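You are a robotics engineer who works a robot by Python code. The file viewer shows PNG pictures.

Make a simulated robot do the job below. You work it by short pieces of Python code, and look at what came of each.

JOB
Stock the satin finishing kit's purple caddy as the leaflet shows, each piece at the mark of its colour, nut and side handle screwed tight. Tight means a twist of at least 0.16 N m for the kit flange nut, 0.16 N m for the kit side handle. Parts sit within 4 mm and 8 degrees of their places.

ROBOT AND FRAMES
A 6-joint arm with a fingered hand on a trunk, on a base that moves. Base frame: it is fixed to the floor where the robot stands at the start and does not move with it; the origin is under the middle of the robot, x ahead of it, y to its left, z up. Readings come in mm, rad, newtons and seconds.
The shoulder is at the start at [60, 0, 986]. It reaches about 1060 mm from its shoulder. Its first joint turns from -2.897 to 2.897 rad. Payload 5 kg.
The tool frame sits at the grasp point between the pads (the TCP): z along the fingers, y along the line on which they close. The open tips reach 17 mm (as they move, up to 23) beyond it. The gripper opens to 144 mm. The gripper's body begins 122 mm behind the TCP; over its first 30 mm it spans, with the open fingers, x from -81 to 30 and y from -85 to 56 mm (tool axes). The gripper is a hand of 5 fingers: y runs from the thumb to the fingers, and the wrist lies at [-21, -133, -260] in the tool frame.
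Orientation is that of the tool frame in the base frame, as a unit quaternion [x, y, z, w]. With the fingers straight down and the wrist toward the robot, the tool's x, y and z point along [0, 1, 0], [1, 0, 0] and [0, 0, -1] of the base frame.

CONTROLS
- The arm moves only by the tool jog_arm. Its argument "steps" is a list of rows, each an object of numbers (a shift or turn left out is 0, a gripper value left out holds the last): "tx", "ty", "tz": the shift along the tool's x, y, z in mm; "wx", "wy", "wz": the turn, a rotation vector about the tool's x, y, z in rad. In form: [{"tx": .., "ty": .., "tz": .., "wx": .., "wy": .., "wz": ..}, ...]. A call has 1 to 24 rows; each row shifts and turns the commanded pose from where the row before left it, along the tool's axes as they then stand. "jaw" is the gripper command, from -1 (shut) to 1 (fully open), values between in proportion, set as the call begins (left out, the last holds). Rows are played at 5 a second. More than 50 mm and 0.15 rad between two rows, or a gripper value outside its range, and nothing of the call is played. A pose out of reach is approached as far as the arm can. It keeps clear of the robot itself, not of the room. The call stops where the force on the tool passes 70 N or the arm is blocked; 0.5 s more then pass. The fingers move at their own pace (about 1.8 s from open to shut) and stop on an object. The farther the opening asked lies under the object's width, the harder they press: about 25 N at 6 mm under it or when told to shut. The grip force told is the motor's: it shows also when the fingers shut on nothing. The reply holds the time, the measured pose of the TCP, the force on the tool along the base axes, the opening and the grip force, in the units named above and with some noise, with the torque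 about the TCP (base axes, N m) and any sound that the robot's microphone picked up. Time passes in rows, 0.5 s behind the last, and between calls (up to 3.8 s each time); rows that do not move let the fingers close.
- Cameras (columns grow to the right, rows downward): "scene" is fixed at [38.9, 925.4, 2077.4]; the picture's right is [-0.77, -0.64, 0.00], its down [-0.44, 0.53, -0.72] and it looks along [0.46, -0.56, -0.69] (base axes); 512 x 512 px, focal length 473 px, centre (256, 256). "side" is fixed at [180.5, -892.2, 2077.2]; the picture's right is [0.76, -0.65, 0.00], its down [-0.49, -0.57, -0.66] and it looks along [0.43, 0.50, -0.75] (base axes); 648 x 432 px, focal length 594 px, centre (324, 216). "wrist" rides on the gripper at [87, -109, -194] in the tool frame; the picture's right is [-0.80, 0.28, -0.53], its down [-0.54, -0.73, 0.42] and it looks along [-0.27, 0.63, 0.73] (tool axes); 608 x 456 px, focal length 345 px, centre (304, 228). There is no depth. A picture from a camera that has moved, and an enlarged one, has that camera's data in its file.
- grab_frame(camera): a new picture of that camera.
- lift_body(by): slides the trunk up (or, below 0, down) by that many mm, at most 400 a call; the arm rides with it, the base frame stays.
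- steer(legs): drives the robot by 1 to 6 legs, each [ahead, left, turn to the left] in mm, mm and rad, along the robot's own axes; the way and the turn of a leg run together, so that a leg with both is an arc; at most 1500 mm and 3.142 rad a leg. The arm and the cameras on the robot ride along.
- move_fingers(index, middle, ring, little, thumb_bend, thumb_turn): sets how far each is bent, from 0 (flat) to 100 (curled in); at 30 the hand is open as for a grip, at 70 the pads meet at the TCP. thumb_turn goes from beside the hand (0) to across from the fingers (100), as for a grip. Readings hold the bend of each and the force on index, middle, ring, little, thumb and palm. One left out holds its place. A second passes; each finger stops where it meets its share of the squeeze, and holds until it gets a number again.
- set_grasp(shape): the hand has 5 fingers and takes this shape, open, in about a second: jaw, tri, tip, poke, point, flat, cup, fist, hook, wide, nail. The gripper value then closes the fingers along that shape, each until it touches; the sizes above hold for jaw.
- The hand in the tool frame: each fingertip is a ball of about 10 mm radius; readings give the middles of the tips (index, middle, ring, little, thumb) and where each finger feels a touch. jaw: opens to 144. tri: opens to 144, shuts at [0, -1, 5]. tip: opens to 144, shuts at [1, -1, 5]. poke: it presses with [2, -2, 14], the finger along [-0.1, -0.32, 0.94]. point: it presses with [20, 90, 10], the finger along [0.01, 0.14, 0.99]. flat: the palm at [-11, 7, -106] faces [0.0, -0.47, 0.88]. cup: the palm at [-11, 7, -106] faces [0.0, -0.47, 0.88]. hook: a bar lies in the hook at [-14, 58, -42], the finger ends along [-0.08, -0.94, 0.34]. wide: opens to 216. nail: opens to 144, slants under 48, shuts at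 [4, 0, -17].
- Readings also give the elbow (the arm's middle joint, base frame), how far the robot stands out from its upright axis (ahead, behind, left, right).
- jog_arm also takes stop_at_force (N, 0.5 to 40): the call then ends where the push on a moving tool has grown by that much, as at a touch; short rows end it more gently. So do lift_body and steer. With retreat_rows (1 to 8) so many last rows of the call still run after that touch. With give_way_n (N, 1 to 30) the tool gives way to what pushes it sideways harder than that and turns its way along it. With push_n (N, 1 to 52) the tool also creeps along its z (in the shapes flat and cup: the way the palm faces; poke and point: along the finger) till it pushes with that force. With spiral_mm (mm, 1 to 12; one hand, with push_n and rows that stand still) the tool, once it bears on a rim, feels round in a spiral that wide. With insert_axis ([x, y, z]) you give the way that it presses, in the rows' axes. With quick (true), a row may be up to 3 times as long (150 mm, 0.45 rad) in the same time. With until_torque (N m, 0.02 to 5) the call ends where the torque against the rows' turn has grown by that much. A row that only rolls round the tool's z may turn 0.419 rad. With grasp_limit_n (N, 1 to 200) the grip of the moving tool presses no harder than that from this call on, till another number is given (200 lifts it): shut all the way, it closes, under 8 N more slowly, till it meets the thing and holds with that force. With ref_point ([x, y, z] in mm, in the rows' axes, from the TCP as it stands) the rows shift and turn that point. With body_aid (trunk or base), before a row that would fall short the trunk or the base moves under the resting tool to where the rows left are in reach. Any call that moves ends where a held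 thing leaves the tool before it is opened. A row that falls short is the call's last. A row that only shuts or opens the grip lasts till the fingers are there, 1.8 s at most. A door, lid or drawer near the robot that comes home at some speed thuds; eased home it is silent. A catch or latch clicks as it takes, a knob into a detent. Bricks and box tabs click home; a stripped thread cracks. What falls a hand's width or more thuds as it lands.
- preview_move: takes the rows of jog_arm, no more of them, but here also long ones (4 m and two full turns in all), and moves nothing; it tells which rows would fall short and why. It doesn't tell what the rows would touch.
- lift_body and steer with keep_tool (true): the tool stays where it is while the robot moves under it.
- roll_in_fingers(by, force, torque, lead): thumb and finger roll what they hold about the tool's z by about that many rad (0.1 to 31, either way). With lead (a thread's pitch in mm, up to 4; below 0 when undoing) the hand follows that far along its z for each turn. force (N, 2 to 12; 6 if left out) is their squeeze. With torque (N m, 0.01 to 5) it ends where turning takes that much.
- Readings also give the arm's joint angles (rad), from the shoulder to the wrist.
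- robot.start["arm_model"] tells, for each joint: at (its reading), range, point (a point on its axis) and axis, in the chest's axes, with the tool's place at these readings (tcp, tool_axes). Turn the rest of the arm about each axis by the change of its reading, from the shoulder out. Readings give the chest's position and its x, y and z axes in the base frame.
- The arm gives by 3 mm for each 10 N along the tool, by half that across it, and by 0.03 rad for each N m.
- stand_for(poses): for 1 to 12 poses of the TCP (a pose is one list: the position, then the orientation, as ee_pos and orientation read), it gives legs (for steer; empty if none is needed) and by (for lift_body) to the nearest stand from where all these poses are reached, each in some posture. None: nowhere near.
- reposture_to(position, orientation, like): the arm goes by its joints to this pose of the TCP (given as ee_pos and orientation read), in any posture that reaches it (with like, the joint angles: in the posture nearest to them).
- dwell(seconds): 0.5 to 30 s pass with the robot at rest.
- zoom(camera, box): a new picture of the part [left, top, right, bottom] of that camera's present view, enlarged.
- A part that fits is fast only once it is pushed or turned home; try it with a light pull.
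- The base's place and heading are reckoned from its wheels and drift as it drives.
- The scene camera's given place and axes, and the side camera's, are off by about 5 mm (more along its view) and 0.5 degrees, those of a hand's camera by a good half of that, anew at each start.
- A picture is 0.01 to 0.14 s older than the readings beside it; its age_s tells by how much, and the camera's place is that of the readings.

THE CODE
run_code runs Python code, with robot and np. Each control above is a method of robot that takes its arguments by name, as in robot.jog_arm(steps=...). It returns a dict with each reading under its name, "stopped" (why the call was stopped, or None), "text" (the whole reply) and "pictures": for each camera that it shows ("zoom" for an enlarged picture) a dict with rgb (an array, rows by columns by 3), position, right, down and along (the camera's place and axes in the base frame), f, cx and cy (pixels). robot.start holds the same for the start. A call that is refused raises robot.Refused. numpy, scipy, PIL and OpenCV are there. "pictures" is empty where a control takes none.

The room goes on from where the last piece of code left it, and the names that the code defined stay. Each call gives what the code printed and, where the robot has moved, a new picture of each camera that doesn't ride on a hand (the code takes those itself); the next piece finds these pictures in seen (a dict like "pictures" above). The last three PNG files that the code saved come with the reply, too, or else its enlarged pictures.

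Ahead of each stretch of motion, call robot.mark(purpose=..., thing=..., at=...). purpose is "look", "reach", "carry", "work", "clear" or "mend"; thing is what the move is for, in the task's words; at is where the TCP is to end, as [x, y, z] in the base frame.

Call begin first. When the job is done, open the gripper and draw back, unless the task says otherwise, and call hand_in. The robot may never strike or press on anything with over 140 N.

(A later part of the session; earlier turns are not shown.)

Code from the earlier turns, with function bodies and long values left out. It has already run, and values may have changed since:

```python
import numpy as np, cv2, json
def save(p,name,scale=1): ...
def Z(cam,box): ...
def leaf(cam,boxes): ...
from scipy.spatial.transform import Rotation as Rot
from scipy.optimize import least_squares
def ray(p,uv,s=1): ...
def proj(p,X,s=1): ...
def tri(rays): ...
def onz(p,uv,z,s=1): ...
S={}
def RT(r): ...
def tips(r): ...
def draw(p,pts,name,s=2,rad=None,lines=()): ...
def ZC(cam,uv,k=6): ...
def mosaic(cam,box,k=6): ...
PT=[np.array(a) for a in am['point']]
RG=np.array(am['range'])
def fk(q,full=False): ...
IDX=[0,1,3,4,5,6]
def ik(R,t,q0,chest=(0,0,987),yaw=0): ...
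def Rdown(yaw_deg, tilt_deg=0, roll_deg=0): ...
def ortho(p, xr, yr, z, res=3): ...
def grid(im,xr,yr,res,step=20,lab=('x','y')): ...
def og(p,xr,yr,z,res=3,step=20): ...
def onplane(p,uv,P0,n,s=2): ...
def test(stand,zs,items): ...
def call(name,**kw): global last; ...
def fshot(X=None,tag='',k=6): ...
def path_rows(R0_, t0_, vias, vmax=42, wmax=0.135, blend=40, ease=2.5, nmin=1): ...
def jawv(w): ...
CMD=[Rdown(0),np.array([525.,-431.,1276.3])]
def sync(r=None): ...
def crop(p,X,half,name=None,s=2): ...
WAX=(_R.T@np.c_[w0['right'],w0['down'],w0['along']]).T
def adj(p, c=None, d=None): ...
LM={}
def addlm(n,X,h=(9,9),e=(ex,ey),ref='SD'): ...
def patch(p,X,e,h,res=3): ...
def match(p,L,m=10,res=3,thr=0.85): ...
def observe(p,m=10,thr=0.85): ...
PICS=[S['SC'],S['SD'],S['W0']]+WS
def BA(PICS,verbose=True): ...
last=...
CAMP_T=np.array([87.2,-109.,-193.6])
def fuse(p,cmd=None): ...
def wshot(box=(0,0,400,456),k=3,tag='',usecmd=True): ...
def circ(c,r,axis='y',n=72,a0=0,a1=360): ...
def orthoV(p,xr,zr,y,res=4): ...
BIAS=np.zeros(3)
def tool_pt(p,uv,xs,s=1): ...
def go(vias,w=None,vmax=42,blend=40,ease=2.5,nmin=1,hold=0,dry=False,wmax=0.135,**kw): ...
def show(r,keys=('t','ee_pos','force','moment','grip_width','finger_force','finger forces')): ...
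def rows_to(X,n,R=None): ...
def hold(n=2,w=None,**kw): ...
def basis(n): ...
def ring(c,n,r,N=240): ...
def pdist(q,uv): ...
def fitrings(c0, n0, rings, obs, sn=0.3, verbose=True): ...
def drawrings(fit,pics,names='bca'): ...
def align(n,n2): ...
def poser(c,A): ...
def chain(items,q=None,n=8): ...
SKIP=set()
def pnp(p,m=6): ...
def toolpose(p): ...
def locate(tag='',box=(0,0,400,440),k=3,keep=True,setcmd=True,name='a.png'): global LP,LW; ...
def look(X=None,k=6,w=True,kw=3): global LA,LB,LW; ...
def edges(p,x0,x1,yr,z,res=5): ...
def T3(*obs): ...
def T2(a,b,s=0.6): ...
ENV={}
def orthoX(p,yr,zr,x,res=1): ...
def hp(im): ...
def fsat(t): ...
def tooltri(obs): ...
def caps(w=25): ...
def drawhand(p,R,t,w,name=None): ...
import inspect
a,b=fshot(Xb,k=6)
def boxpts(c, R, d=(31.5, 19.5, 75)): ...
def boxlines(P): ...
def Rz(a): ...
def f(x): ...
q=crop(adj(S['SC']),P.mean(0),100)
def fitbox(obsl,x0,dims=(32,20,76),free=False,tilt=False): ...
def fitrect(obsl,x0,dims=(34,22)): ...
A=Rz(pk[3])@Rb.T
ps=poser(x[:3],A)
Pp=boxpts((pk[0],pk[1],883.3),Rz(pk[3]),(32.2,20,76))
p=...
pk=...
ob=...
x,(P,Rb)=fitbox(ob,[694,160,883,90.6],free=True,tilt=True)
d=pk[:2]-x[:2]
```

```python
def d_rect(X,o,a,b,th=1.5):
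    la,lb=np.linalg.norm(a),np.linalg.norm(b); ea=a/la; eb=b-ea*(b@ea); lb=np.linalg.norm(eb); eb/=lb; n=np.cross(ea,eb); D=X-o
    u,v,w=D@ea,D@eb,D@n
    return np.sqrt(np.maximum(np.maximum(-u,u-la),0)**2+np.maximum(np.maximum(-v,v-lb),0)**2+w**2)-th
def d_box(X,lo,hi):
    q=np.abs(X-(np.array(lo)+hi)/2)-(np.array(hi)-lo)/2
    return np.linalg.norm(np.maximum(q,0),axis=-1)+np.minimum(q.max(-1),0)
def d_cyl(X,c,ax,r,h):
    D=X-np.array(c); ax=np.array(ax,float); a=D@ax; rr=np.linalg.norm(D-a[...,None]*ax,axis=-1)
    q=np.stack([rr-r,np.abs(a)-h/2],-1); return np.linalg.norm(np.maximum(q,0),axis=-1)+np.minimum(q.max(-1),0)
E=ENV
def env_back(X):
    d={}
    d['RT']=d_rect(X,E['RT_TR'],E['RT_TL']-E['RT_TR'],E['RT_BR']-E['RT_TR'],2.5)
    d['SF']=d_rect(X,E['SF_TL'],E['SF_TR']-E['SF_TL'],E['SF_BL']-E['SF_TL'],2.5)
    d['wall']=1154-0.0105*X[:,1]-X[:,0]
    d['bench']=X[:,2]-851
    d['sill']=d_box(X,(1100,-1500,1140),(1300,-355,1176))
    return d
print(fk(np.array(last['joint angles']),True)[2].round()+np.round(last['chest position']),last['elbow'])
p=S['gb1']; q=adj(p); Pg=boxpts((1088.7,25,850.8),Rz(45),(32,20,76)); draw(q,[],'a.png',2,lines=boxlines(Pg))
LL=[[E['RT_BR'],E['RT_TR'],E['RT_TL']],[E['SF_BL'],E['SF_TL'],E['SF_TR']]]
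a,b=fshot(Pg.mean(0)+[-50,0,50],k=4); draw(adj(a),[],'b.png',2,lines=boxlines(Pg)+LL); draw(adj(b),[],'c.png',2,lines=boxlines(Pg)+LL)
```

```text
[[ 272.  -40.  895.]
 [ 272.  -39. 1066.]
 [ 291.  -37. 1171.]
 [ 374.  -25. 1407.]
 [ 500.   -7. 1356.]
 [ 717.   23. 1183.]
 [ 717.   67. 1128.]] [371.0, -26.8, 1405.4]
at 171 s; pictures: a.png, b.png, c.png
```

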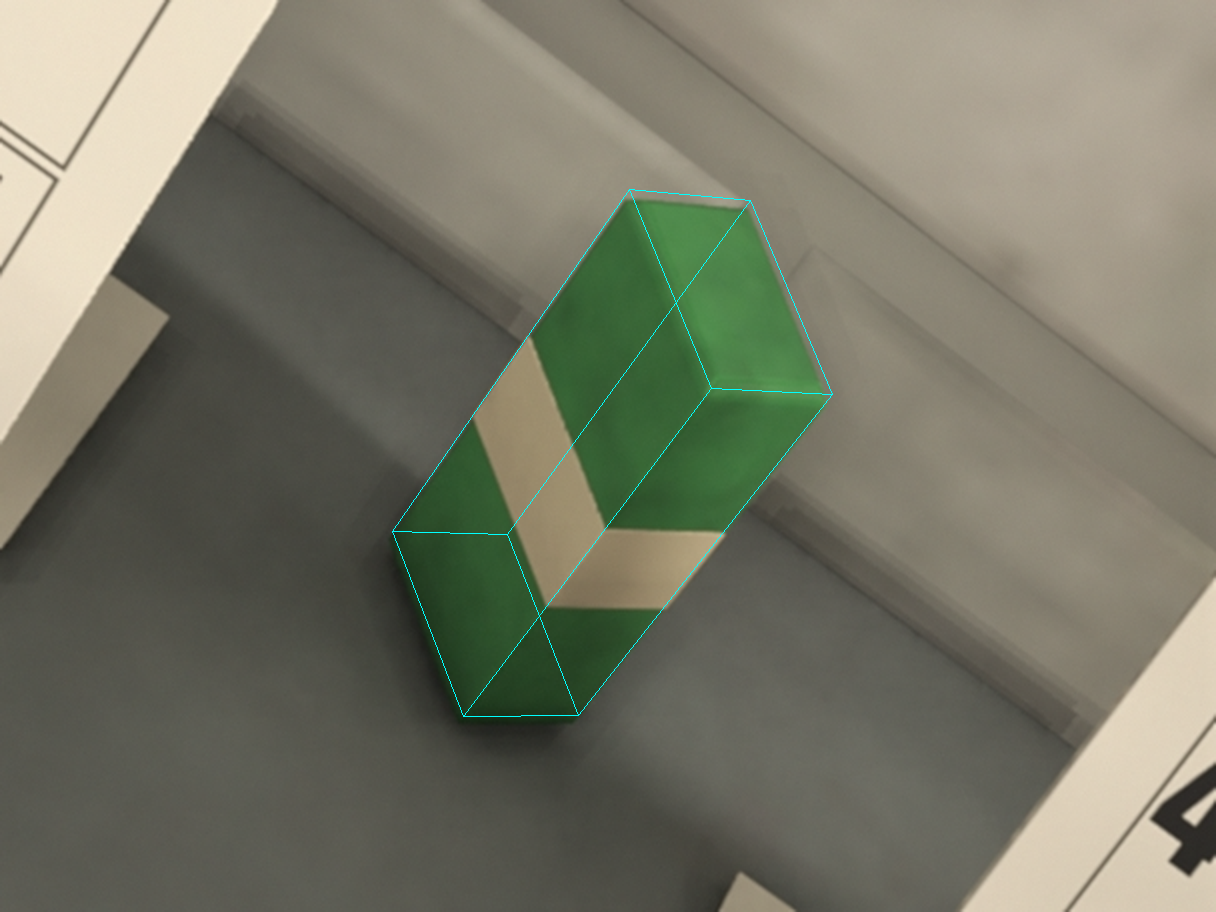

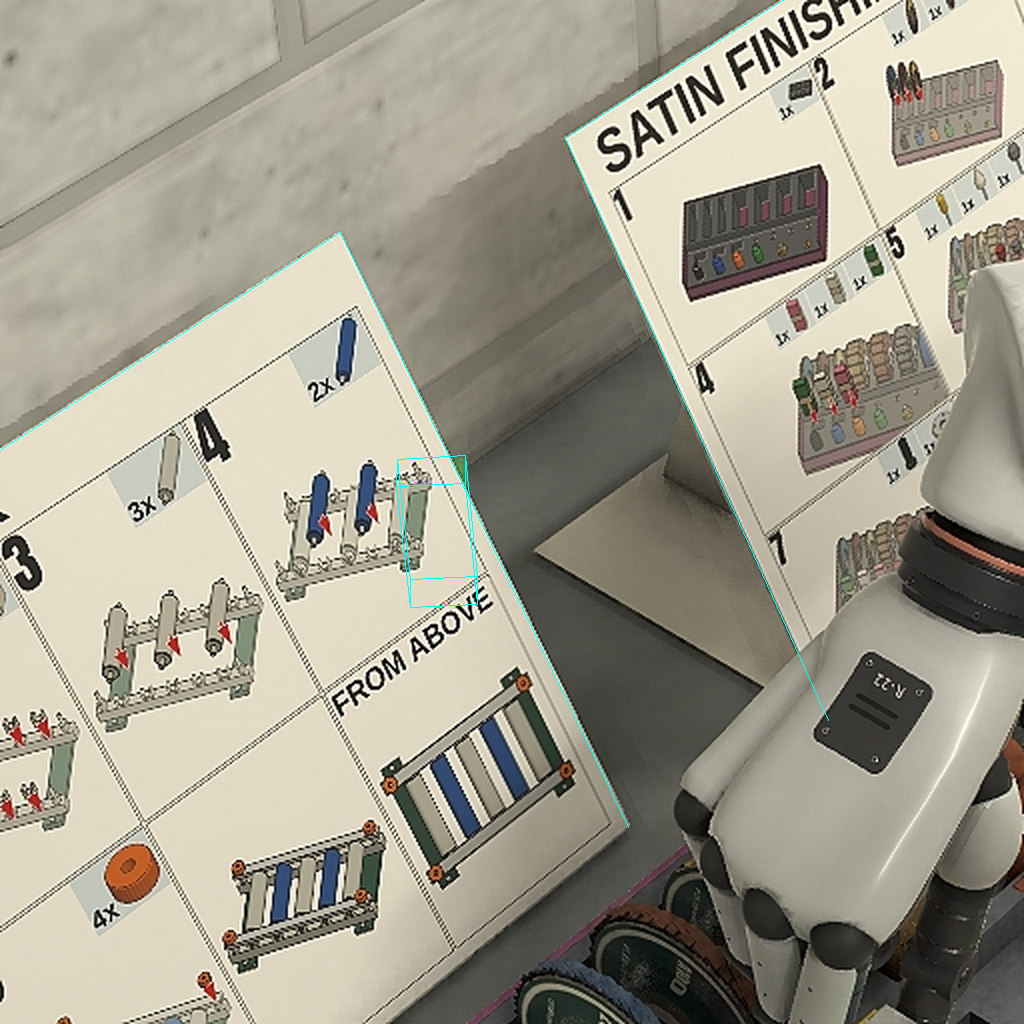

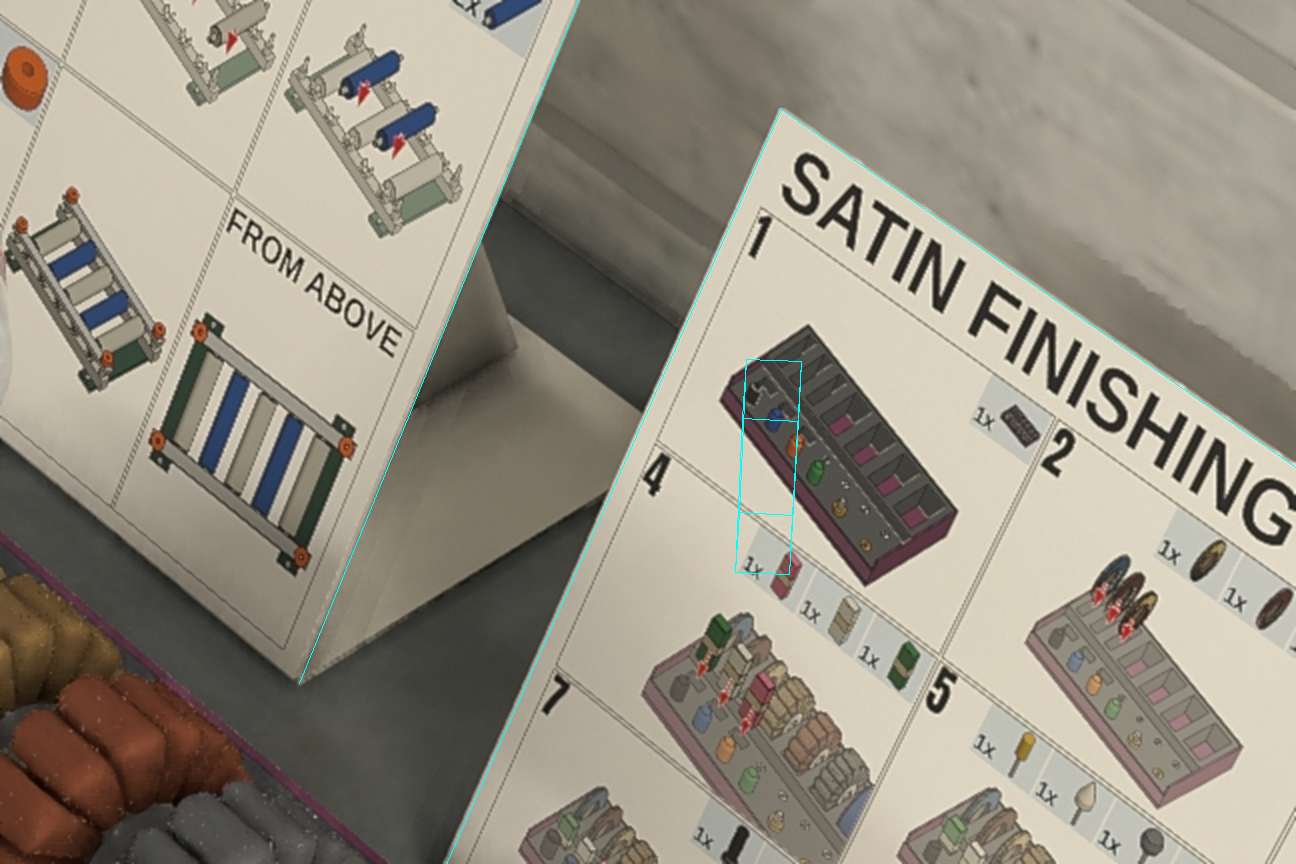

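```python
def env_caddy(X,bars=('white',)):
    d={}
    d['low']=d_box(X,(615,-150,850),(720,250,881))
    d['top']=d_box(X,(717,-150,850),(850,250,902.5))
    d['side']=d_box(X,(612,249,850),(850,256,905))
    for n,(y0,y1,r,zc) in dict(bl=(218,232,57.5,904),br=(176,191,57.5,904),ye=(133,146,53,904),ta=(70,113,55,907),re=(4,46,55,907),gr=(-62,-20,55,907),ro=(-133,-85,52,905)).items():
        d[n]=d_cyl(X,(781.5,(y0+y1)/2,zc),(0,1,0),r,y1-y0)
    for n,(bx,by) in dict(green=(693.7,214.3),white=(694.2,160.3),pink=(694.8,106.3)).items():
        if n in bars: d[n]=d_box(X,(bx-10,by-16,850),(bx+10,by+16,931))
    for y in(37,95,153,211): d['peg%d'%y]=d_cyl(X,(640,y,895),(0,0,1),13.5,28)
    return d
def clear(R,t,w,env,**kw):
    P_,R_,ID=HC[w] if w in HC else HC.setdefault(w,caps(w)); X=P_@R.T+t; d=env(X,**kw)
    k=min(d,key=lambda k:(d[k]-R_).min()); i=(d[k]-R_).argmin(); return (d[k]-R_)[i],k,int(ID[i])
HC={}
G=np.array([1088.7,25,926.])
res=[]
for base,wid in((45,32),(-45,20),(135,20),(-135,32)):
    out=[]
    for dy in(-15,-8,0,8,15):
        for tilt in range(-25,26,5):
            if np.hypot(dy,tilt)>25.1: continue
            for roll in range(-50,51,5):
                R=Rdown(base+dy,tilt,roll); dep=7+(wid/2+9)*abs(np.sin(np.radians(tilt)))
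                t=G-[0,0,dep]-R@np.array([0,0,4.5])
                c=clear(R,t,wid+14,env_back); out.append((c[0],dy,tilt,roll,c[1:]))
    out.sort(key=lambda o:-o[0]); print(base)
    for o in out[:4]: print('  ',np.round(o[0],1),o[1:])
    for lim in(0,10,16):
        for o in [o for o in out if np.hypot(o[1],o[2])<=lim][:2]: print('  lim',lim,np.round(o[0],1),o[1:])
```

```text
45
   4.3 (0, 5, -20, ('RT', 16))
   3.4 (-8, 0, -20, ('RT', 16))
   2.9 (8, 10, -20, ('wall', 13))
   2.7 (-15, 0, -15, ('SF', 20))
  lim 0 -1.5 (0, 0, -25, ('RT', 16))
  lim 0 -3.0 (0, 0, -20, ('SF', 20))
  lim 10 4.3 (0, 5, -20, ('RT', 16))
  lim 10 3.4 (-8, 0, -20, ('RT', 16))
  lim 16 4.3 (0, 5, -20, ('RT', 16))
  lim 16 3.4 (-8, 0, -20, ('RT', 16))
-45
   1.6 (-8, 10, 0, ('RT', 20))
   1.4 (0, 5, 0, ('RT', 20))
   1.2 (-8, 5, 5, ('SF', 19))
   1.2 (0, 10, 0, ('wall', 16))
  lim 0 -2.6 (0, 0, 5, ('RT', 24))
  lim 0 -8.0 (0, 0, 0, ('RT', 16))
  lim 10 1.4 (0, 5, 0, ('RT', 20))
  lim 10 1.2 (-8, 5, 5, ('SF', 19))
  lim 16 1.6 (-8, 10, 0, ('RT', 20))
  lim 16 1.4 (0, 5, 0, ('RT', 20))
135
   10.2 (0, -20, -50, ('wall', 22))
   4.9 (-15, 20, -10, ('RT', 16))
   4.0 (15, 10, -40, ('SF', 21))
   3.8 (8, 10, -30, ('SF', 20))
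  lim 0 1.5 (0, 0, -35, ('SF', 21))
  lim 0 -4.5 (0, 0, -30, ('wall', 22))
  lim 10 1.5 (0, 0, -35, ('SF', 21))
  lim 10 -0.1 (8, 5, -35, ('wall', 22))
  lim 16 3.8 (8, 10, -30, ('SF', 20))
  lim 16 3.6 (0, -15, -45, ('wall', 22))
-135
   -6.2 (15, 20, 30, ('RT', 17))
   -6.9 (15, 20, 40, ('RT', 16))
   -7.7 (15, 20, 35, ('RT', 16))
   -7.8 (-15, 0, 50, ('RT', 22))
  lim 0 -34.1 (0, 0, 25, ('wall', 24))
  lim 0 -34.8 (0, 0, 30, ('RT', 21))
  lim 10 -18.6 (-8, -5, 50, ('RT', 22))
  lim 10 -19.2 (-8, -5, 45, ('RT', 22))
  lim 16 -7.8 (-15, 0, 50, ('RT', 22))
  lim 16 -15.7 (-15, 0, 45, ('wall', 24))
at 171 s; pictures: none, as the robot has not moved
```

```python
def Rg(yaw,el,roll): return Rdown(yaw,el,roll)
import itertools,time
t0=time.time(); out=[]
for yaw in range(-180,180,5):
    for tilt in range(-40,41,5):
        for roll in range(-100,101,5):
            R=Rdown(yaw,tilt,roll)
            if (R@np.array([-21,-133,-260]))[0]>40: continue
            dep=7+20*abs(np.sin(np.radians(tilt)))
            t=G-[0,0,dep]-R@np.array([0,0,4.5])
            c=clear(R,t,40,env_back); 
            if c[0]>0: out.append((c[0],yaw,tilt,roll,c[1:]))
print(time.time()-t0,len(out))
out.sort(key=lambda o:-o[0])
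def mis(o):
    dy=(o[1]-45+45)%90-45; return np.degrees(np.arccos(np.cos(np.radians(dy))*np.cos(np.radians(o[2]))))
for lim in(5.1,10.1,15.1,20.1,25.1,30.1,35.1,60):
    print('lim',lim)
    for base in(45,-45,135,-135):
        for o in [o for o in out if mis(o)<=lim and abs((o[1]-base+180)%360-180)<=45][:1]: print('   ',np.round(o[0],1),o[1:])
```

```text
23.09531593322754 712
lim 5.1
    4.2 (45, 5, -20, ('RT', 16))
    1.4 (-45, 5, 0, ('RT', 20))
    1.5 (135, 0, -35, ('SF', 21))
lim 10.1
    4.2 (45, 5, -20, ('RT', 16))
    1.4 (-45, 5, 0, ('RT', 20))
    5.6 (145, 0, -75, ('SF', 22))
    2.6 (-145, 0, 80, ('RT', 16))
lim 15.1
    4.2 (45, 5, -20, ('RT', 16))
    4.0 (-50, 10, 0, ('wall', 16))
    16.5 (145, -10, -65, ('wall', 22))
    8.6 (-150, 0, 80, ('RT', 16))
lim 20.1
    4.2 (45, 5, -20, ('RT', 16))
    4.0 (-50, 10, 0, ('wall', 16))
    16.5 (140, -15, -60, ('SF', 22))
    10.2 (-150, -5, 80, ('RT', 16))
lim 25.1
    4.2 (45, 5, -20, ('RT', 16))
    4.0 (-50, 10, 0, ('wall', 16))
    19.0 (135, -25, -55, ('wall', 22))
    10.2 (-150, -5, 80, ('RT', 16))
lim 30.1
    4.2 (45, 5, -20, ('RT', 16))
    4.0 (-50, 10, 0, ('wall', 16))
    19.0 (135, -25, -55, ('wall', 22))
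    10.2 (-150, -5, 80, ('RT', 16))
lim 35.1
    4.2 (45, 5, -20, ('RT', 16))
    6.1 (-80, 0, 80, ('SF', 16))
    21.0 (130, -30, -50, ('wall', 22))
    12.3 (-110, 25, 40, ('SF', 16))
lim 60
    6.9 (85, 20, -15, ('RT', 16))
    9.1 (-80, -15, 75, ('RT', 6))
    24.0 (115, -40, -35, ('SF', 24))
    12.3 (-110, 25, 40, ('SF', 16))
at 171 s; pictures: none, as the robot has not moved
```

```python
NAMES=['idx0','idx1','idx2','th0','th1','th2','th3','m0','m1','m2','r0','r1','r2','l0','l1','l2','palmI','palmM','palmR','palmL','wr0','wr1','wrist','camarm','cam']
def detail(R,t,w,env,thr=25,**kw):
    P_,R_,ID=caps(w); X=P_@R.T+t; d=env(X,**kw)
    for k in d:
        c=d[k]-R_; s=[]
        for i in np.unique(ID):
            m=c[ID==i]
            if m.min()<thr: s.append('%s %.0f@%s'%(NAMES[i],m.min(),X[ID==i][m.argmin()].round().astype(int).tolist()))
        if s: print('  ',k,'; '.join(s))
for yaw,tilt,roll in((45,5,-20),(-50,10,0)):
    R=Rdown(yaw,tilt,roll); t=G-[0,0,9]-R@np.array([0,0,4.5]); print(yaw,tilt,roll,R.round(2).T.tolist()); detail(R,t,40,env_back)
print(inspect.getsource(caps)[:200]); print(len(np.unique(caps(40)[2])))
```

```text
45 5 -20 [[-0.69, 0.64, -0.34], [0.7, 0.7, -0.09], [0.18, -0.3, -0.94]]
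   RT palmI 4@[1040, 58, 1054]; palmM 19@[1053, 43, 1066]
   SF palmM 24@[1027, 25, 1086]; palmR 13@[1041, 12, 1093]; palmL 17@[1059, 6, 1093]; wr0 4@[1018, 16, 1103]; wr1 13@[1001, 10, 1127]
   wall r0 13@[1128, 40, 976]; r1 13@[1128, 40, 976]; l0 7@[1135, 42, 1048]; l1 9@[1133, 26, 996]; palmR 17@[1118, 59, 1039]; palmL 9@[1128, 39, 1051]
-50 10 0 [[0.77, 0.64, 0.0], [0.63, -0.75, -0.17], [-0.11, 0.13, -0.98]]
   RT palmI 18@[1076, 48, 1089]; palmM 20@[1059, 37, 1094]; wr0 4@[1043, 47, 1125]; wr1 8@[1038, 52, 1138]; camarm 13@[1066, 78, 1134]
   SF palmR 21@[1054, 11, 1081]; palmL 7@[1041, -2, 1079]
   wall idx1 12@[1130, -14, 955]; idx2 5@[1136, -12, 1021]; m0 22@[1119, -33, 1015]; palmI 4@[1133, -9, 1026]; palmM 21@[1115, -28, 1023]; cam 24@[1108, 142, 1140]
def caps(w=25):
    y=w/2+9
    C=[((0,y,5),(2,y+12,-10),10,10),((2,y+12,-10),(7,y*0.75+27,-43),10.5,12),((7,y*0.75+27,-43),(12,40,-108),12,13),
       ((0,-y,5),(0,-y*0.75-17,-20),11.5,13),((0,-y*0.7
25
at 171 s; pictures: none, as the robot has not moved
```

```python
from scipy.optimize import minimize
def env_back(X):
    d={}
    d['RT']=d_rect(X,E['RT_TR']+[1,1,-1],E['RT_TL']-E['RT_TR'],E['RT_BR']-E['RT_TR'],1.5)
    d['SF']=d_rect(X,E['SF_TL']+[1,-1,-1],E['SF_TR']-E['SF_TL'],E['SF_BL']-E['SF_TL'],1.5)
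    d['wall']=1154-0.0105*X[:,1]-X[:,0]
    d['bench']=X[:,2]-851
    d['sill']=d_box(X,(1100,-1500,1140),(1300,-355,1176))
    return d
def gpose(base,x,wid):
    dy,tilt,roll,off=x; R=Rdown(base+dy,tilt,roll); dep=6+(wid/2+8)*abs(np.sin(np.radians(tilt)))
    a=np.radians(base); side=np.array([-np.sin(a),np.cos(a),0])
    return R,G-[0,0,dep]+side*off-R@np.array([0,0,4.5])
for base,wid,x0,om in((45,32,[0,5,-20,0],2),(-45,20,[-5,10,0,0],7)):
    for lim in(0,5,10,15):
        best=None
        for k in range(4):
            def f(x):
                R,t=gpose(base,x,wid); return -clear(R,t,wid+12,env_back)[0]+5*max(np.hypot(x[0],x[1])-lim,0)+5*max(abs(x[3])-om,0)
            s=minimize(f,np.array(x0)+np.random.randn(4)*3,method='Nelder-Mead',options=dict(xatol=.05,fatol=.02,initial_simplex=np.array(x0)+np.random.randn(5,4)*4))
            if best is None or s.fun<best.fun: best=s
        R,t=gpose(base,best.x,wid); print(base,lim,best.x.round(1),round(-best.fun,1))
        for tgt in((90.6,-89.4) if wid==32 else (0.6,)):
            A=Rz(tgt-base); row=[]
            for up in(0,5,10,15,20):
                t2=np.array([693.7,214.3,931+up])+A@(t-G); c=clear(A@R,t2,wid+5,env_caddy); row.append('%d:%.1f %s %s'%(up,c[0],c[1],NAMES[c[2]]))
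            print('      place',tgt,row)
```

```text
45 0 [  0.    0.  -22.6  -1.6] 5.2
      place 90.6 ['0:-4.8 white th0', '5:-2.5 white th0', '10:-0.4 white th0', '15:2.0 white th0', '20:5.6 white th0']
      place -89.4 ['0:-5.5 white idx0', '5:-3.2 white idx0', '10:1.0 white idx0', '15:3.5 white idx0', '20:7.1 white idx0']
45 5 [ -3.    3.8 -19.9  -2. ] 6.7
      place 90.6 ['0:-3.9 white th0', '5:-1.6 white th0', '10:-0.3 white th0', '15:2.2 white th0', '20:5.9 white th0']
      place -89.4 ['0:-7.8 white idx1', '5:-5.7 white idx0', '10:-2.5 white idx0', '15:1.8 white idx0', '20:4.6 white idx0']
45 10 [ -9.9   1.6 -17.9  -1. ] 7.8
      place 90.6 ['0:-3.7 white th0', '5:-1.5 white th0', '10:-0.1 white th0', '15:2.4 white th0', '20:5.9 white th0']
      place -89.4 ['0:-5.7 white idx0', '5:-4.3 white idx0', '10:-0.3 white idx0', '15:3.0 white idx0', '20:6.3 white idx0']
45 15 [-11.6   1.4 -16.9   0.2] 7.9
      place 90.6 ['0:-3.5 white th0', '5:-1.4 white th0', '10:0.0 white th0', '15:2.4 white th0', '20:6.0 white th0']
      place -89.4 ['0:-5.6 white idx0', '5:-4.0 white idx0', '10:0.0 white idx0', '15:3.2 white idx0', '20:6.5 white idx0']
-45 0 [-0.   0.   5.4  1.6] 1.0
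      place 0.6 ['0:-3.0 bl idx1', '5:-0.1 bl idx1', '10:3.0 bl idx1', '15:6.3 bl idx1', '20:9.7 bl idx0']
-45 5 [-0.5  5.   3.8  7. ] 7.1
      place 0.6 ['0:-6.4 bl idx1', '5:-3.7 bl idx1', '10:-0.8 bl idx1', '15:2.4 bl idx1', '20:5.8 bl idx1']
-45 10 [-0.2  5.3  3.4  7. ] 7.5
      place 0.6 ['0:-6.6 bl idx1', '5:-3.9 bl idx1', '10:-1.0 bl idx1', '15:2.1 bl idx1', '20:5.5 bl idx1']
-45 15 [-10.2  11.    2.8   4.8] 7.6
      place 0.6 ['0:-7.2 bl idx1', '5:-5.7 bl idx1', '10:-3.6 bl idx1', '15:-1.0 bl idx1', '20:2.0 bl idx1']
at 171 s; pictures: none, as the robot has not moved
```

```python
Rgp,tgp=gpose(45,[-3,3.8,-20,-1],32)
TG={'gpick':(tgp,Rgp),'gpickup':(tgp+[-10,0,230],Rgp),'gplace':((694,214,935),Rz(45.6)@Rgp),'ppick':((1021,678,918),Rdown(46.7,-10)),'ppickup':((1010,668,1010),Rdown(46.7,-10)),'pplace':((695,106,930),Rdown(90.6,-10)),
'ptwhite':((829,-426,905),Rdown(-20)),'ptgrey':((829,-574,912),Rdown(-40)),'ptgreyup':((829,-574,1000),Rdown(-40)),'hred':((696,52,905),Rdown(60)),'hred-':((696,52,905),Rdown(-60)),'hyel':((698,-110,905),Rdown(60)),'hyel-':((698,-110,905),Rdown(-60)),'hyel-90':((698,-110,905),Rdown(-90)),
'sblack':((703,537,880),Rdown(60)),'sgreen':((950,705,880),Rdown(40)),'sorange':((1025,593,880),Rdown(10)),'sblue':((1100,580,880),Rdown(0)),'sblueup':((1100,580,950),Rdown(0)),
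'pegbk':((639,211,910),Rdown(0)),'pegbk45':((639,211,910),Rdown(45)),'peggr':((641,37,910),Rdown(0)),'peggr45':((641,37,910),Rdown(45)),'pegbl45':((641,153,910),Rdown(45)),
'nut':((830,-304,885),Rdown(0)),'handle':((829,-366,960),Rdown(0)),'stud':((642,-33,900),Rdown(0)),'stud-60':((642,-33,900),Rdown(-60)),'ins':((642,-108,960),Rdown(0)),'ins-60':((642,-108,960),Rdown(-60))}
def iksolve(t,R,chest,yaw=0):
    t=np.array(t,float); w=t+R@np.array([-21,-133,-260])-np.array(chest)-[60,0,0]
    az=np.arctan2(w[1],w[0])-yaw; y=np.arctan2(R[1,1],R[0,1])-yaw
    best=None
    for q5 in(0,):
        q0=np.array([-az,0.6,0,1.3,q5,1.4,-np.pi/2-(y-az)]); q0[6]=np.clip(q0[6]+0.9,-2.9,2.9)
        q,e=ik(R,t,q0,chest=chest,yaw=yaw)
        if best is None or e<best[1]: best=(q,e)
    return best
for B in((300,100,1066),(300,140,1066),(320,130,1066)):
    print(B)
    for k,(t,R) in TG.items():
        q,e=iksolve(t,R,B); bend=np.degrees(abs(q[5]))
        print('   %-9s'%k,q[IDX].round(2),round(e,1),'<<<' if e>0.5 or q[3]<0.3 or abs(q[5])>2.1 else '')
```

```text
(300, 100, 1066)
   gpick     [ 0.17  0.57  1.49  0.39  0.61 -1.59] 0.0 
   gpickup   [ 0.17  0.44  1.13  0.01  1.16 -1.45] 0.0 
   gplace    [-0.   -0.35  2.57  0.62  0.92 -2.48] 4.8 <<<
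   ppick     [-0.66  0.92  0.99  0.14  0.5  -0.47] 0.0 
   ppickup   [-0.66  0.8   0.97  0.04  0.66 -0.45] 0.0 
   pplace    [ 0.45  0.09  2.23  0.27  1.6  -2.88] 0.0 
   ptwhite   [ 0.98  0.59  1.51  0.49  0.7  -1.29] 0.0 
   ptgrey    [ 1.04  0.88  1.    0.13  0.78 -0.75] 0.0 
   ptgreyup  [ 1.04  0.84  0.86  0.01  0.99 -0.73] 0.0 
   hred      [ 0.55 -0.07  2.41  0.48  1.17 -2.43] 0.0 
   hred-     [-0.22 -0.26  2.57 -1.12  1.01  1.58] 15.4 <<<
   hyel      [ 0.86  0.2   2.09  0.26  1.4  -2.67] 0.0 
   hyel-     [ 0.4  -0.24  2.57 -1.08  0.54  1.3 ] 3.9 <<<
   hyel-90   [ 0.24 -0.1   2.44 -1.15  1.    1.69] 0.0 
   sblack    [-0.81  0.21  2.15  0.71  0.24 -1.01] 0.0 
   sgreen    [-0.79  0.95  0.96 -0.27  0.68 -0.03] 0.0 
   sorange   [-0.7   0.91  1.03 -0.7   0.79  0.62] 0.0 
   sblue     [-0.65  1.25  0.41 -0.76  1.15  0.49] 0.0 
   sblueup   [-0.65  1.27  0.21 -0.79  1.35  0.34] 4.2 <<<
   pegbk     [-0.54 -0.41  2.57 -0.73  0.76  0.72] 69.8 <<<
   pegbk45   [-0.02 -0.35  2.57  0.51  0.8  -1.5 ] 51.9 <<<
   peggr     [ 0.51 -0.4   2.57  0.33  0.73 -1.09] 70.5 <<<
   peggr45   [ 0.7  -0.26  2.57  0.49  1.15 -2.32] 8.6 <<<
   pegbl45   [ 0.26 -0.32  2.57  0.52  0.96 -1.84] 46.0 <<<
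   nut       [ 0.9   0.47  1.76  0.66  0.78 -1.73] 0.0 
   handle    [ 0.97  0.5   1.51  0.44  1.01 -1.64] 0.0 
   stud      [ 0.8  -0.29  2.57  0.59  0.76 -1.6 ] 45.1 <<<
   stud-60   [ 0.15 -0.32  2.57 -0.98  0.87  1.2 ] 55.2 <<<
   ins       [ 1.   -0.37  2.52  0.56  0.91 -1.76] 0.0 
   ins-60    [ 0.49 -0.49  2.57 -0.76  0.73  0.77] 18.9 <<<
(300, 140, 1066)
   gpick     [ 0.23  0.59  1.46  0.41  0.66 -1.68] 0.0 
   gpickup   [ 0.24  0.46  1.09  0.03  1.2  -1.53] 0.0 
   gplace    [ 0.15 -0.35  2.57  0.57  1.03 -2.63] 2.9 <<<
   ppick     [-0.62  0.83  1.14  0.28  0.45 -0.61] 0.0 
   ppickup   [-0.61  0.71  1.12  0.14  0.61 -0.55] 0.0 
   pplace    [ 0.53  0.14  2.18  0.19  1.66 -2.95] 0.0 
   ptwhite   [ 1.01  0.68  1.36  0.44  0.78 -1.29] 0.0 
   ptgrey    [ 1.07  1.04  0.72  0.07  0.93 -0.77] 0.0 
   ptgreyup  [ 1.07  1.05  0.48 -0.06  1.18 -0.77] 0.0 
   hred      [ 0.64 -0.01  2.34  0.42  1.23 -2.5 ] 0.0 
   hred-     [-0.06 -0.27  2.57 -1.11  0.91  1.49] 19.1 <<<
   hyel      [ 0.92  0.28  1.99  0.21  1.46 -2.71] 0.0 
   hyel-     [ 0.52 -0.2   2.53 -1.06  0.44  1.23] 0.0 
   hyel-90   [ 0.35 -0.07  2.41 -1.16  0.92  1.64] 0.0 
   sblack    [-0.74  0.14  2.24  0.87  0.26 -1.23] 0.0 
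   sgreen    [-0.74  0.85  1.14 -0.21  0.59 -0.06] 0.0 
   sorange   [-0.65  0.82  1.18 -0.69  0.7   0.63] 0.0 
   sblue     [-0.6   1.07  0.74 -0.74  0.97  0.58] 0.0 
   sblueup   [-0.6   1.04  0.63 -0.74  1.13  0.45] 0.0 
   pegbk     [-0.32 -0.44  2.57 -0.52  0.71  0.37] 80.4 <<<
   pegbk45   [ 0.18 -0.34  2.57  0.52  0.92 -1.74] 49.9 <<<
   peggr     [ 0.69 -0.36  2.57  0.47  0.77 -1.39] 55.9 <<<
   peggr45   [ 0.81 -0.21  2.52  0.46  1.19 -2.42] 0.0 
   pegbl45   [ 0.43 -0.3   2.57  0.51  1.05 -2.03] 36.9 <<<
   nut       [ 0.95  0.54  1.64  0.6   0.85 -1.74] 0.0 
   handle    [ 1.    0.59  1.36  0.39  1.09 -1.65] 0.0 
   stud      [ 0.92 -0.25  2.57  0.68  0.78 -1.79] 24.8 <<<
   stud-60   [ 0.34 -0.31  2.57 -0.92  0.72  1.08] 48.8 <<<
   ins       [ 1.07 -0.26  2.43  0.56  0.95 -1.85] 0.0 
   ins-60    [ 0.63 -0.46  2.57 -0.68  0.58  0.66] 6.1 <<<
(320, 130, 1066)
   gpick     [ 0.22  0.54  1.55  0.45  0.63 -1.69] 0.0 
   gpickup   [ 0.23  0.39  1.19  0.04  1.16 -1.52] 0.0 
   gplace    [ 0.12 -0.38  2.57  0.53  1.05 -2.57] 16.6 <<<
   ppick     [-0.65  0.8   1.2   0.26  0.41 -0.56] 0.0 
   ppickup   [-0.64  0.67  1.18  0.12  0.57 -0.5 ] 0.0 
   pplace    [ 0.54  0.08  2.24  0.19  1.65 -2.95] 0.0 
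   ptwhite   [ 1.03  0.63  1.44  0.48  0.76 -1.34] 0.0 
   ptgrey    [ 1.09  0.95  0.88  0.13  0.85 -0.8 ] 0.0 
   ptgreyup  [ 1.09  0.92  0.72  0.    1.07 -0.79] 0.0 
   hred      [ 0.65 -0.07  2.41  0.42  1.23 -2.52] 0.0 
   hred-     [-0.11 -0.29  2.57 -1.08  0.99  1.46] 31.9 <<<
   hyel      [ 0.94  0.23  2.05  0.21  1.46 -2.73] 0.0 
   hyel-     [ 0.53 -0.25  2.57 -1.    0.46  1.15] 7.0 <<<
   hyel-90   [ 0.35 -0.13  2.47 -1.16  0.92  1.64] 0.0 
   sblack    [-0.8   0.12  2.26  0.83  0.23 -1.14] 0.0 
   sgreen    [-0.78  0.82  1.18 -0.24  0.57  0.  ] 0.0 
   sorange   [-0.68  0.79  1.23 -0.72  0.7   0.7 ] 0.0 
   sblue     [-0.63  1.02  0.84 -0.76  0.94  0.65] 0.0 
   sblueup   [-0.63  0.97  0.74 -0.75  1.09  0.52] 0.0 
   pegbk     [-0.43 -0.47  2.57 -0.61  0.8   0.48] 89.6 <<<
   pegbk45   [ 0.13 -0.36  2.57  0.46  0.95 -1.66] 63.9 <<<
   peggr     [ 0.71 -0.39  2.57  0.41  0.84 -1.38] 70.0 <<<
   peggr45   [ 0.84 -0.26  2.57  0.43  1.22 -2.44] 4.1 <<<
   pegbl45   [ 0.42 -0.33  2.57  0.46  1.09 -1.99] 52.0 <<<
   nut       [ 0.96  0.5   1.72  0.63  0.84 -1.78] 0.0 
   handle    [ 1.02  0.54  1.45  0.42  1.07 -1.69] 0.0 
   stud      [ 0.95 -0.27  2.57  0.61  0.84 -1.79] 38.2 <<<
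   stud-60   [ 0.33 -0.34  2.57 -0.89  0.79  1.01] 63.3 <<<
   ins       [ 1.11 -0.32  2.47  0.54  0.99 -1.88] 0.0 
   ins-60    [ 0.65 -0.49  2.57 -0.62  0.65  0.56] 19.4 <<<
at 171 s; pictures: none, as the robot has not moved
```

```python
OFF=[np.eye(3),np.zeros(3)]
def RT(r):
    return OFF[0]@Rot.from_quat(r['orientation']).as_matrix(), OFF[0]@np.array(r['ee_pos'],float)+OFF[1]
def fuse(p,cmd=None):
    if 'raw' not in p: p['raw']=(np.array(p['position']),np.c_[p['right'],p['down'],p['along']])
    pos,M=p['raw']; pos=OFF[0]@pos+OFF[1]; M=OFF[0]@M; R,t=RT(p['r']); Rc=M@WAX
    Rm=Rot.from_matrix([R,Rc]).mean().as_matrix(); tc=pos-Rm@CAMP_T
    tm=(t+tc)/2
    if cmd is not None: tm=0.5*tm+0.5*(np.array(cmd)+BIAS)
    M=Rm@WAX.T; p.update(position=tm+Rm@CAMP_T,right=M[:,0],down=M[:,1],along=M[:,2],tool=(Rm,tm)); p['d']=None
robot.mark(purpose='clear',thing='white bar',at=[694,160,1010])
hold(1,w=46)
go([((694.3,160.7,970),None),((720,140,1020),80)],blend=25)
a,b=fshot((694,160,900)); Pw=boxpts((694.2,160.3,854),Rz(90.7),(32,20,76))
draw(adj(a),[],'a.png',2,lines=boxlines(Pw)); draw(adj(b),[],'b.png',2,lines=boxlines(Pw))
robot.mark(purpose='reach',thing='green bar',at=[1088,25,922])
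print(last['robot x, y, heading'])
r=call('steer',legs=[[62,171,0]],keep_tool=True); print(r['text']); STAND=1; sync()
```

```text
t 172.1 | ee_pos [694.5, 161.1, 925.3] | force [0.0, -0.4, -0.1] | moment [0.02, -0.02, -0.01] | grip_width 48.8 | finger_force 0.0 | finger forces [0.0, 0.0, 0.0, 0.0, 0.0, 0.0] | yaw 90.5 tilt 1.2
    mean force: [-0.11, -0.02, 0.39]
t 173.4 | ee_pos [719.5, 139.6, 1019.0] | force [0.4, 0.5, -0.1] | moment [-0.03, 0.0, -0.02] | grip_width 49.0 | finger_force 0.1 | finger forces [0.0, 0.0, 0.0, 0.1, 0.0, 0.1] | yaw 79.9 tilt 0.3
    meas-cmd [-0.5 -0.4 -1. ] [ 0.03  0.34 -0.1 ]
[207.0, -40.8, 0.003]
t 177.4 | ee_pos [722.0, 145.9, 1019.0] | force [0.4, 0.7, -0.1] | moment [-0.04, 0.02, -0.02] | grip_width 49.0 | finger_force 0.1 | finger forces [0.0, 0.0, 0.0, 0.0, 0.1, 0.0] | yaw 79.9 tilt 0.3
t: 177.4
ee_pos: [722.0, 145.9, 1019.0]
orientation: [0.088, 0.996, 0.001, -0.002]
force: [0.4, 0.7, -0.1]
moment: [-0.04, 0.02, -0.02]
grip_width: 49.0
finger_force: 0.1
shape: tip
bend: [57.0, 93.0, 95.0, 96.0, 56.0, 100.0]
finger forces: [0.0, 0.0, 0.0, 0.0, 0.1, 0.0]
fingertips: [[1.0, 33.1, 4.8], [-12.0, -5.7, -66.7], [-35.9, -9.5, -78.7], [-50.6, -12.6, -88.5], [0.3, -35.0, 4.4]]
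joint angles: [0.318, -0.056, 0.0, 2.073, 0.213, 1.55, -2.41]
elbow: [350.4, 131.2, 1421.4]
trunk travel left (down, up): [-475.0, 115.0]
robot x, y, heading: [272.5, 137.3, -0.0]
stands out: [542.0, 319.0, 319.0, 319.0]
chest position: [273.5, 138.0, 1065.0]
chest axes: [[1.0, -0.0009, -0.0007], [0.0009, 1.0, -0.0007], [0.0007, 0.0007, 1.0]]
at 177 s; pictures: scene, side, a.png, b.png
```

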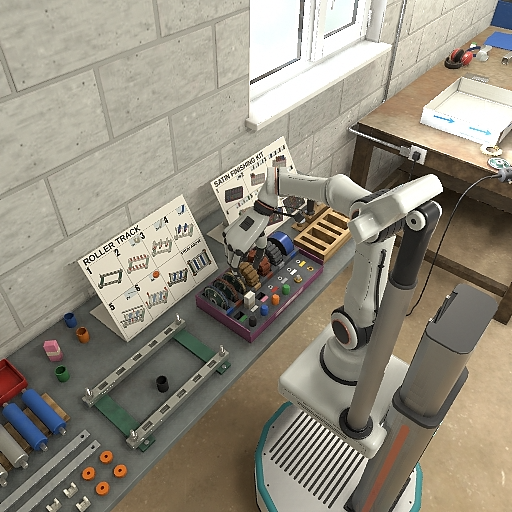

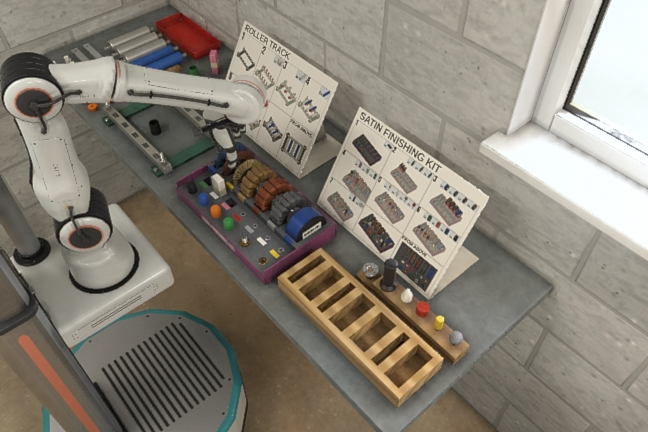

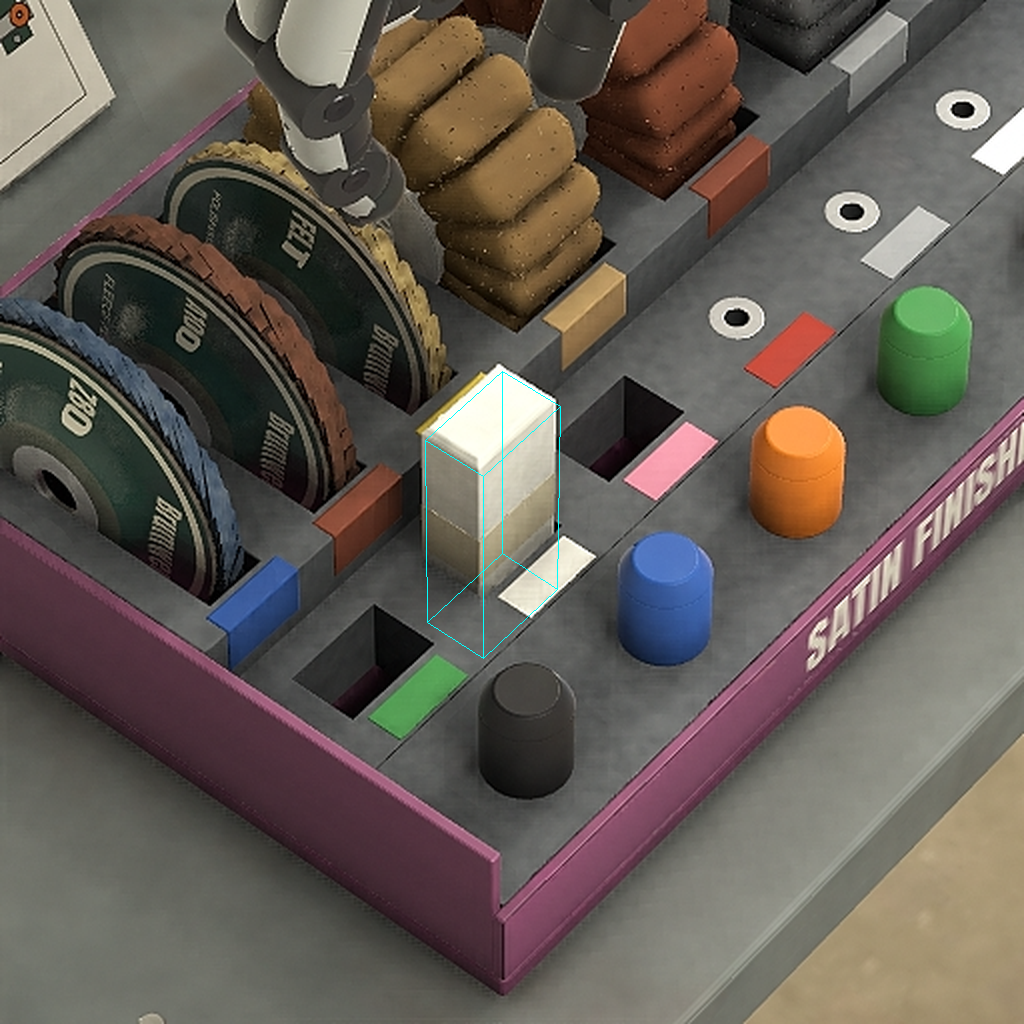

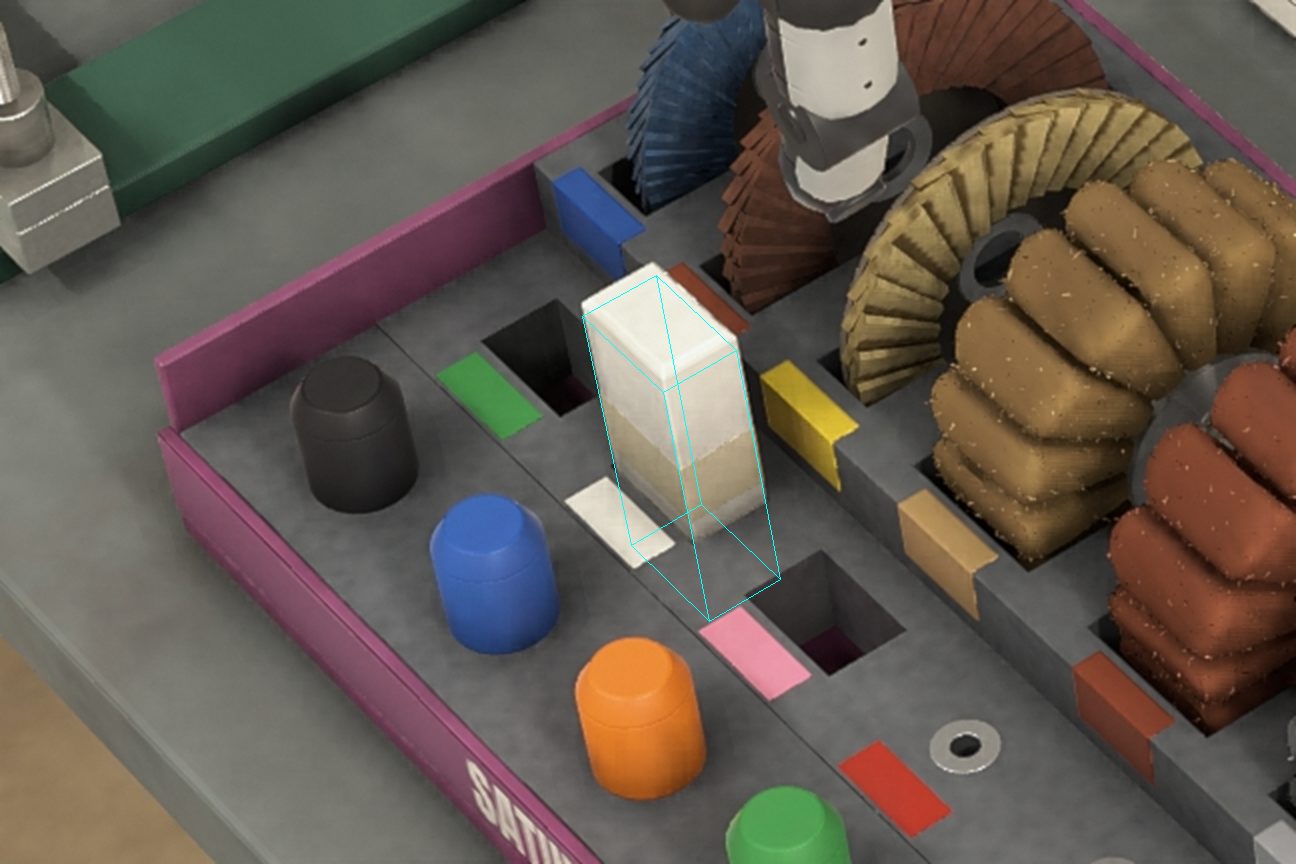

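```python
pa,pb=adj(a),adj(b)
for p,top,bot in((pb,(822,550),(835,628)),(pa,(625,376),(624,438)),(pa,(375,605),(375,666))):
    T_=onz(p,top,881.1,2); zs=np.linspace(840,870,301); e=[np.linalg.norm(proj(p,[T_[0],T_[1],z],2)-bot) for z in zs]; print(T_,zs[np.argmin(e)],min(e))
PS=12
def pnpB(p,ms=(16,5,2),sig=(8,8,1.5,.003,.003,.01)):
    p['d']=np.zeros(6) if p.get('d') is None else p['d']
    for mm in ms:
        observe(p,mm); names=[n for n in p['obs'] if n not in SKIP and sum(n in q.get('obs',()) for q in PICS if q is not p)>=2]
        if len(names)<3: print('few marks',names); return False
        X=np.array([LM[n]['X'] for n in names]); uv=np.array([p['obs'][n] for n in names])
        def f(d):
            q=adj(p,None,d); dist=(X-q['position'])@q['along']
            return np.r_[d/np.array(sig),((proj(q,X)-uv)*(dist/q['f'])[:,None]/0.2).ravel()]
        s=least_squares(f,p['d'],loss='cauchy',f_scale=2 if mm<10 else 8); p['d']=s.x
    e=np.linalg.norm(s.fun[6:].reshape(-1,2),axis=1)*0.2
    print('marks',names,e.round(1),'d',p['d'][:3],np.degrees(p['d'][3:])); return True
PS=1.5
p=wshot((0,0,400,440),3,'B0',usecmd=False); pnpB(p); save(p,'a.png'); print(toolpose(p)[1]-p['tool'][1]); B0=p
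```

```text
[705.21 122.52 881.1 ] 854.9 1.0951441785493714
[705.6   90.02 881.1 ] 854.7 0.7049967011788861
[704.12 197.86 881.1 ] 855.0 1.162111289736952
marks ['tag_green', 'tag_white', 'tag_pink', 'ttag0', 'ttag2', 'ttag3'] [0.3 0.2 0.2 0.1 0.2 0.3] d [-1.3  -3.81  0.72] [-0.06  0.01 -0.04]
[-1.27 -4.07  0.62]
at 177 s; pictures: a.png
```

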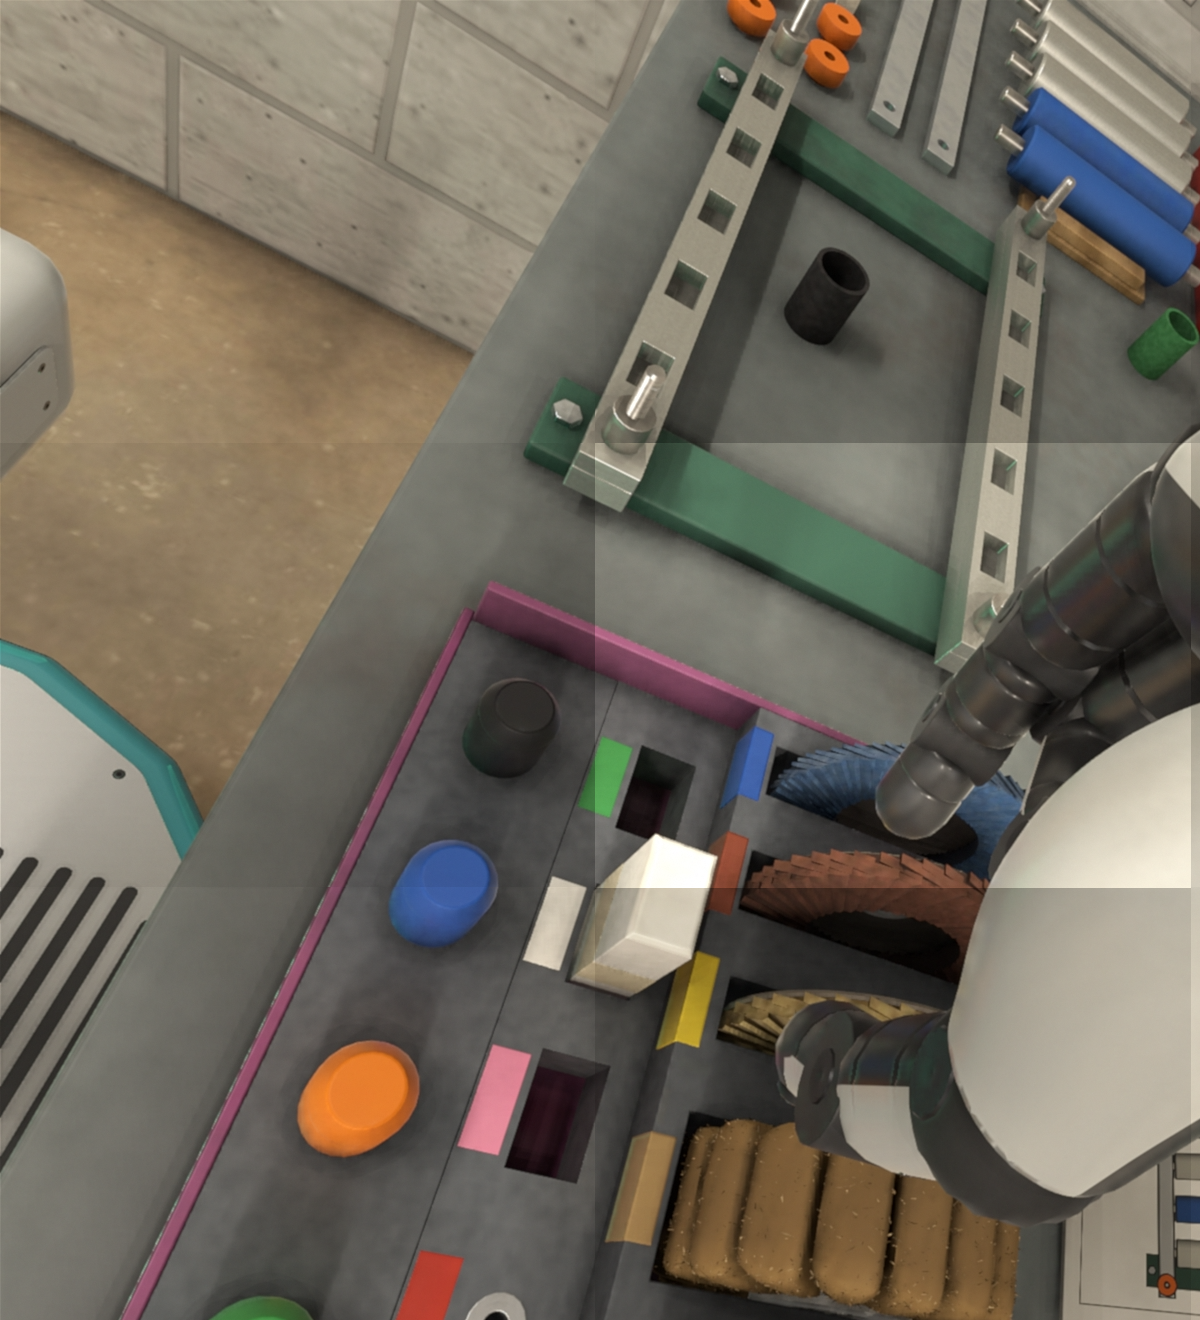

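```python
ob=[(pa,[(7,(559,401)),(4,(499,365)),(5,(421,434))]),(pb,[(6,(581,303)),(5,(654,261)),(4,(737,336))])]
x,(P,Rb)=fitbox(ob,[694,160,856,90.6])
q=crop(pb,(694,160,900),110); draw(q,[],'a.png',5,lines=boxlines(P))
q=crop(pa,(694,160,900),90); draw(q,[],'b.png',6,lines=boxlines(P))
pw=ZC('wrist',proj(robot.grab_frame(camera='wrist')['pictures']['wrist'],(694,164,900)),6)
for k_ in('position','right','down','along','tool','d'): pw[k_]=B0[k_]
draw(adj(pw),[],'c.png',2,lines=boxlines(P))
```

```text
[694.78 161.26 857.14  90.65   0.     0.    32.    20.    76.  ] res [-0.7 -0.2 -0.  -0.1  0.2 -0.2 -0.1  0.1  0.1  0.2 -0.5  0.3]
at 177 s; pictures: a.png, b.png, c.png
```

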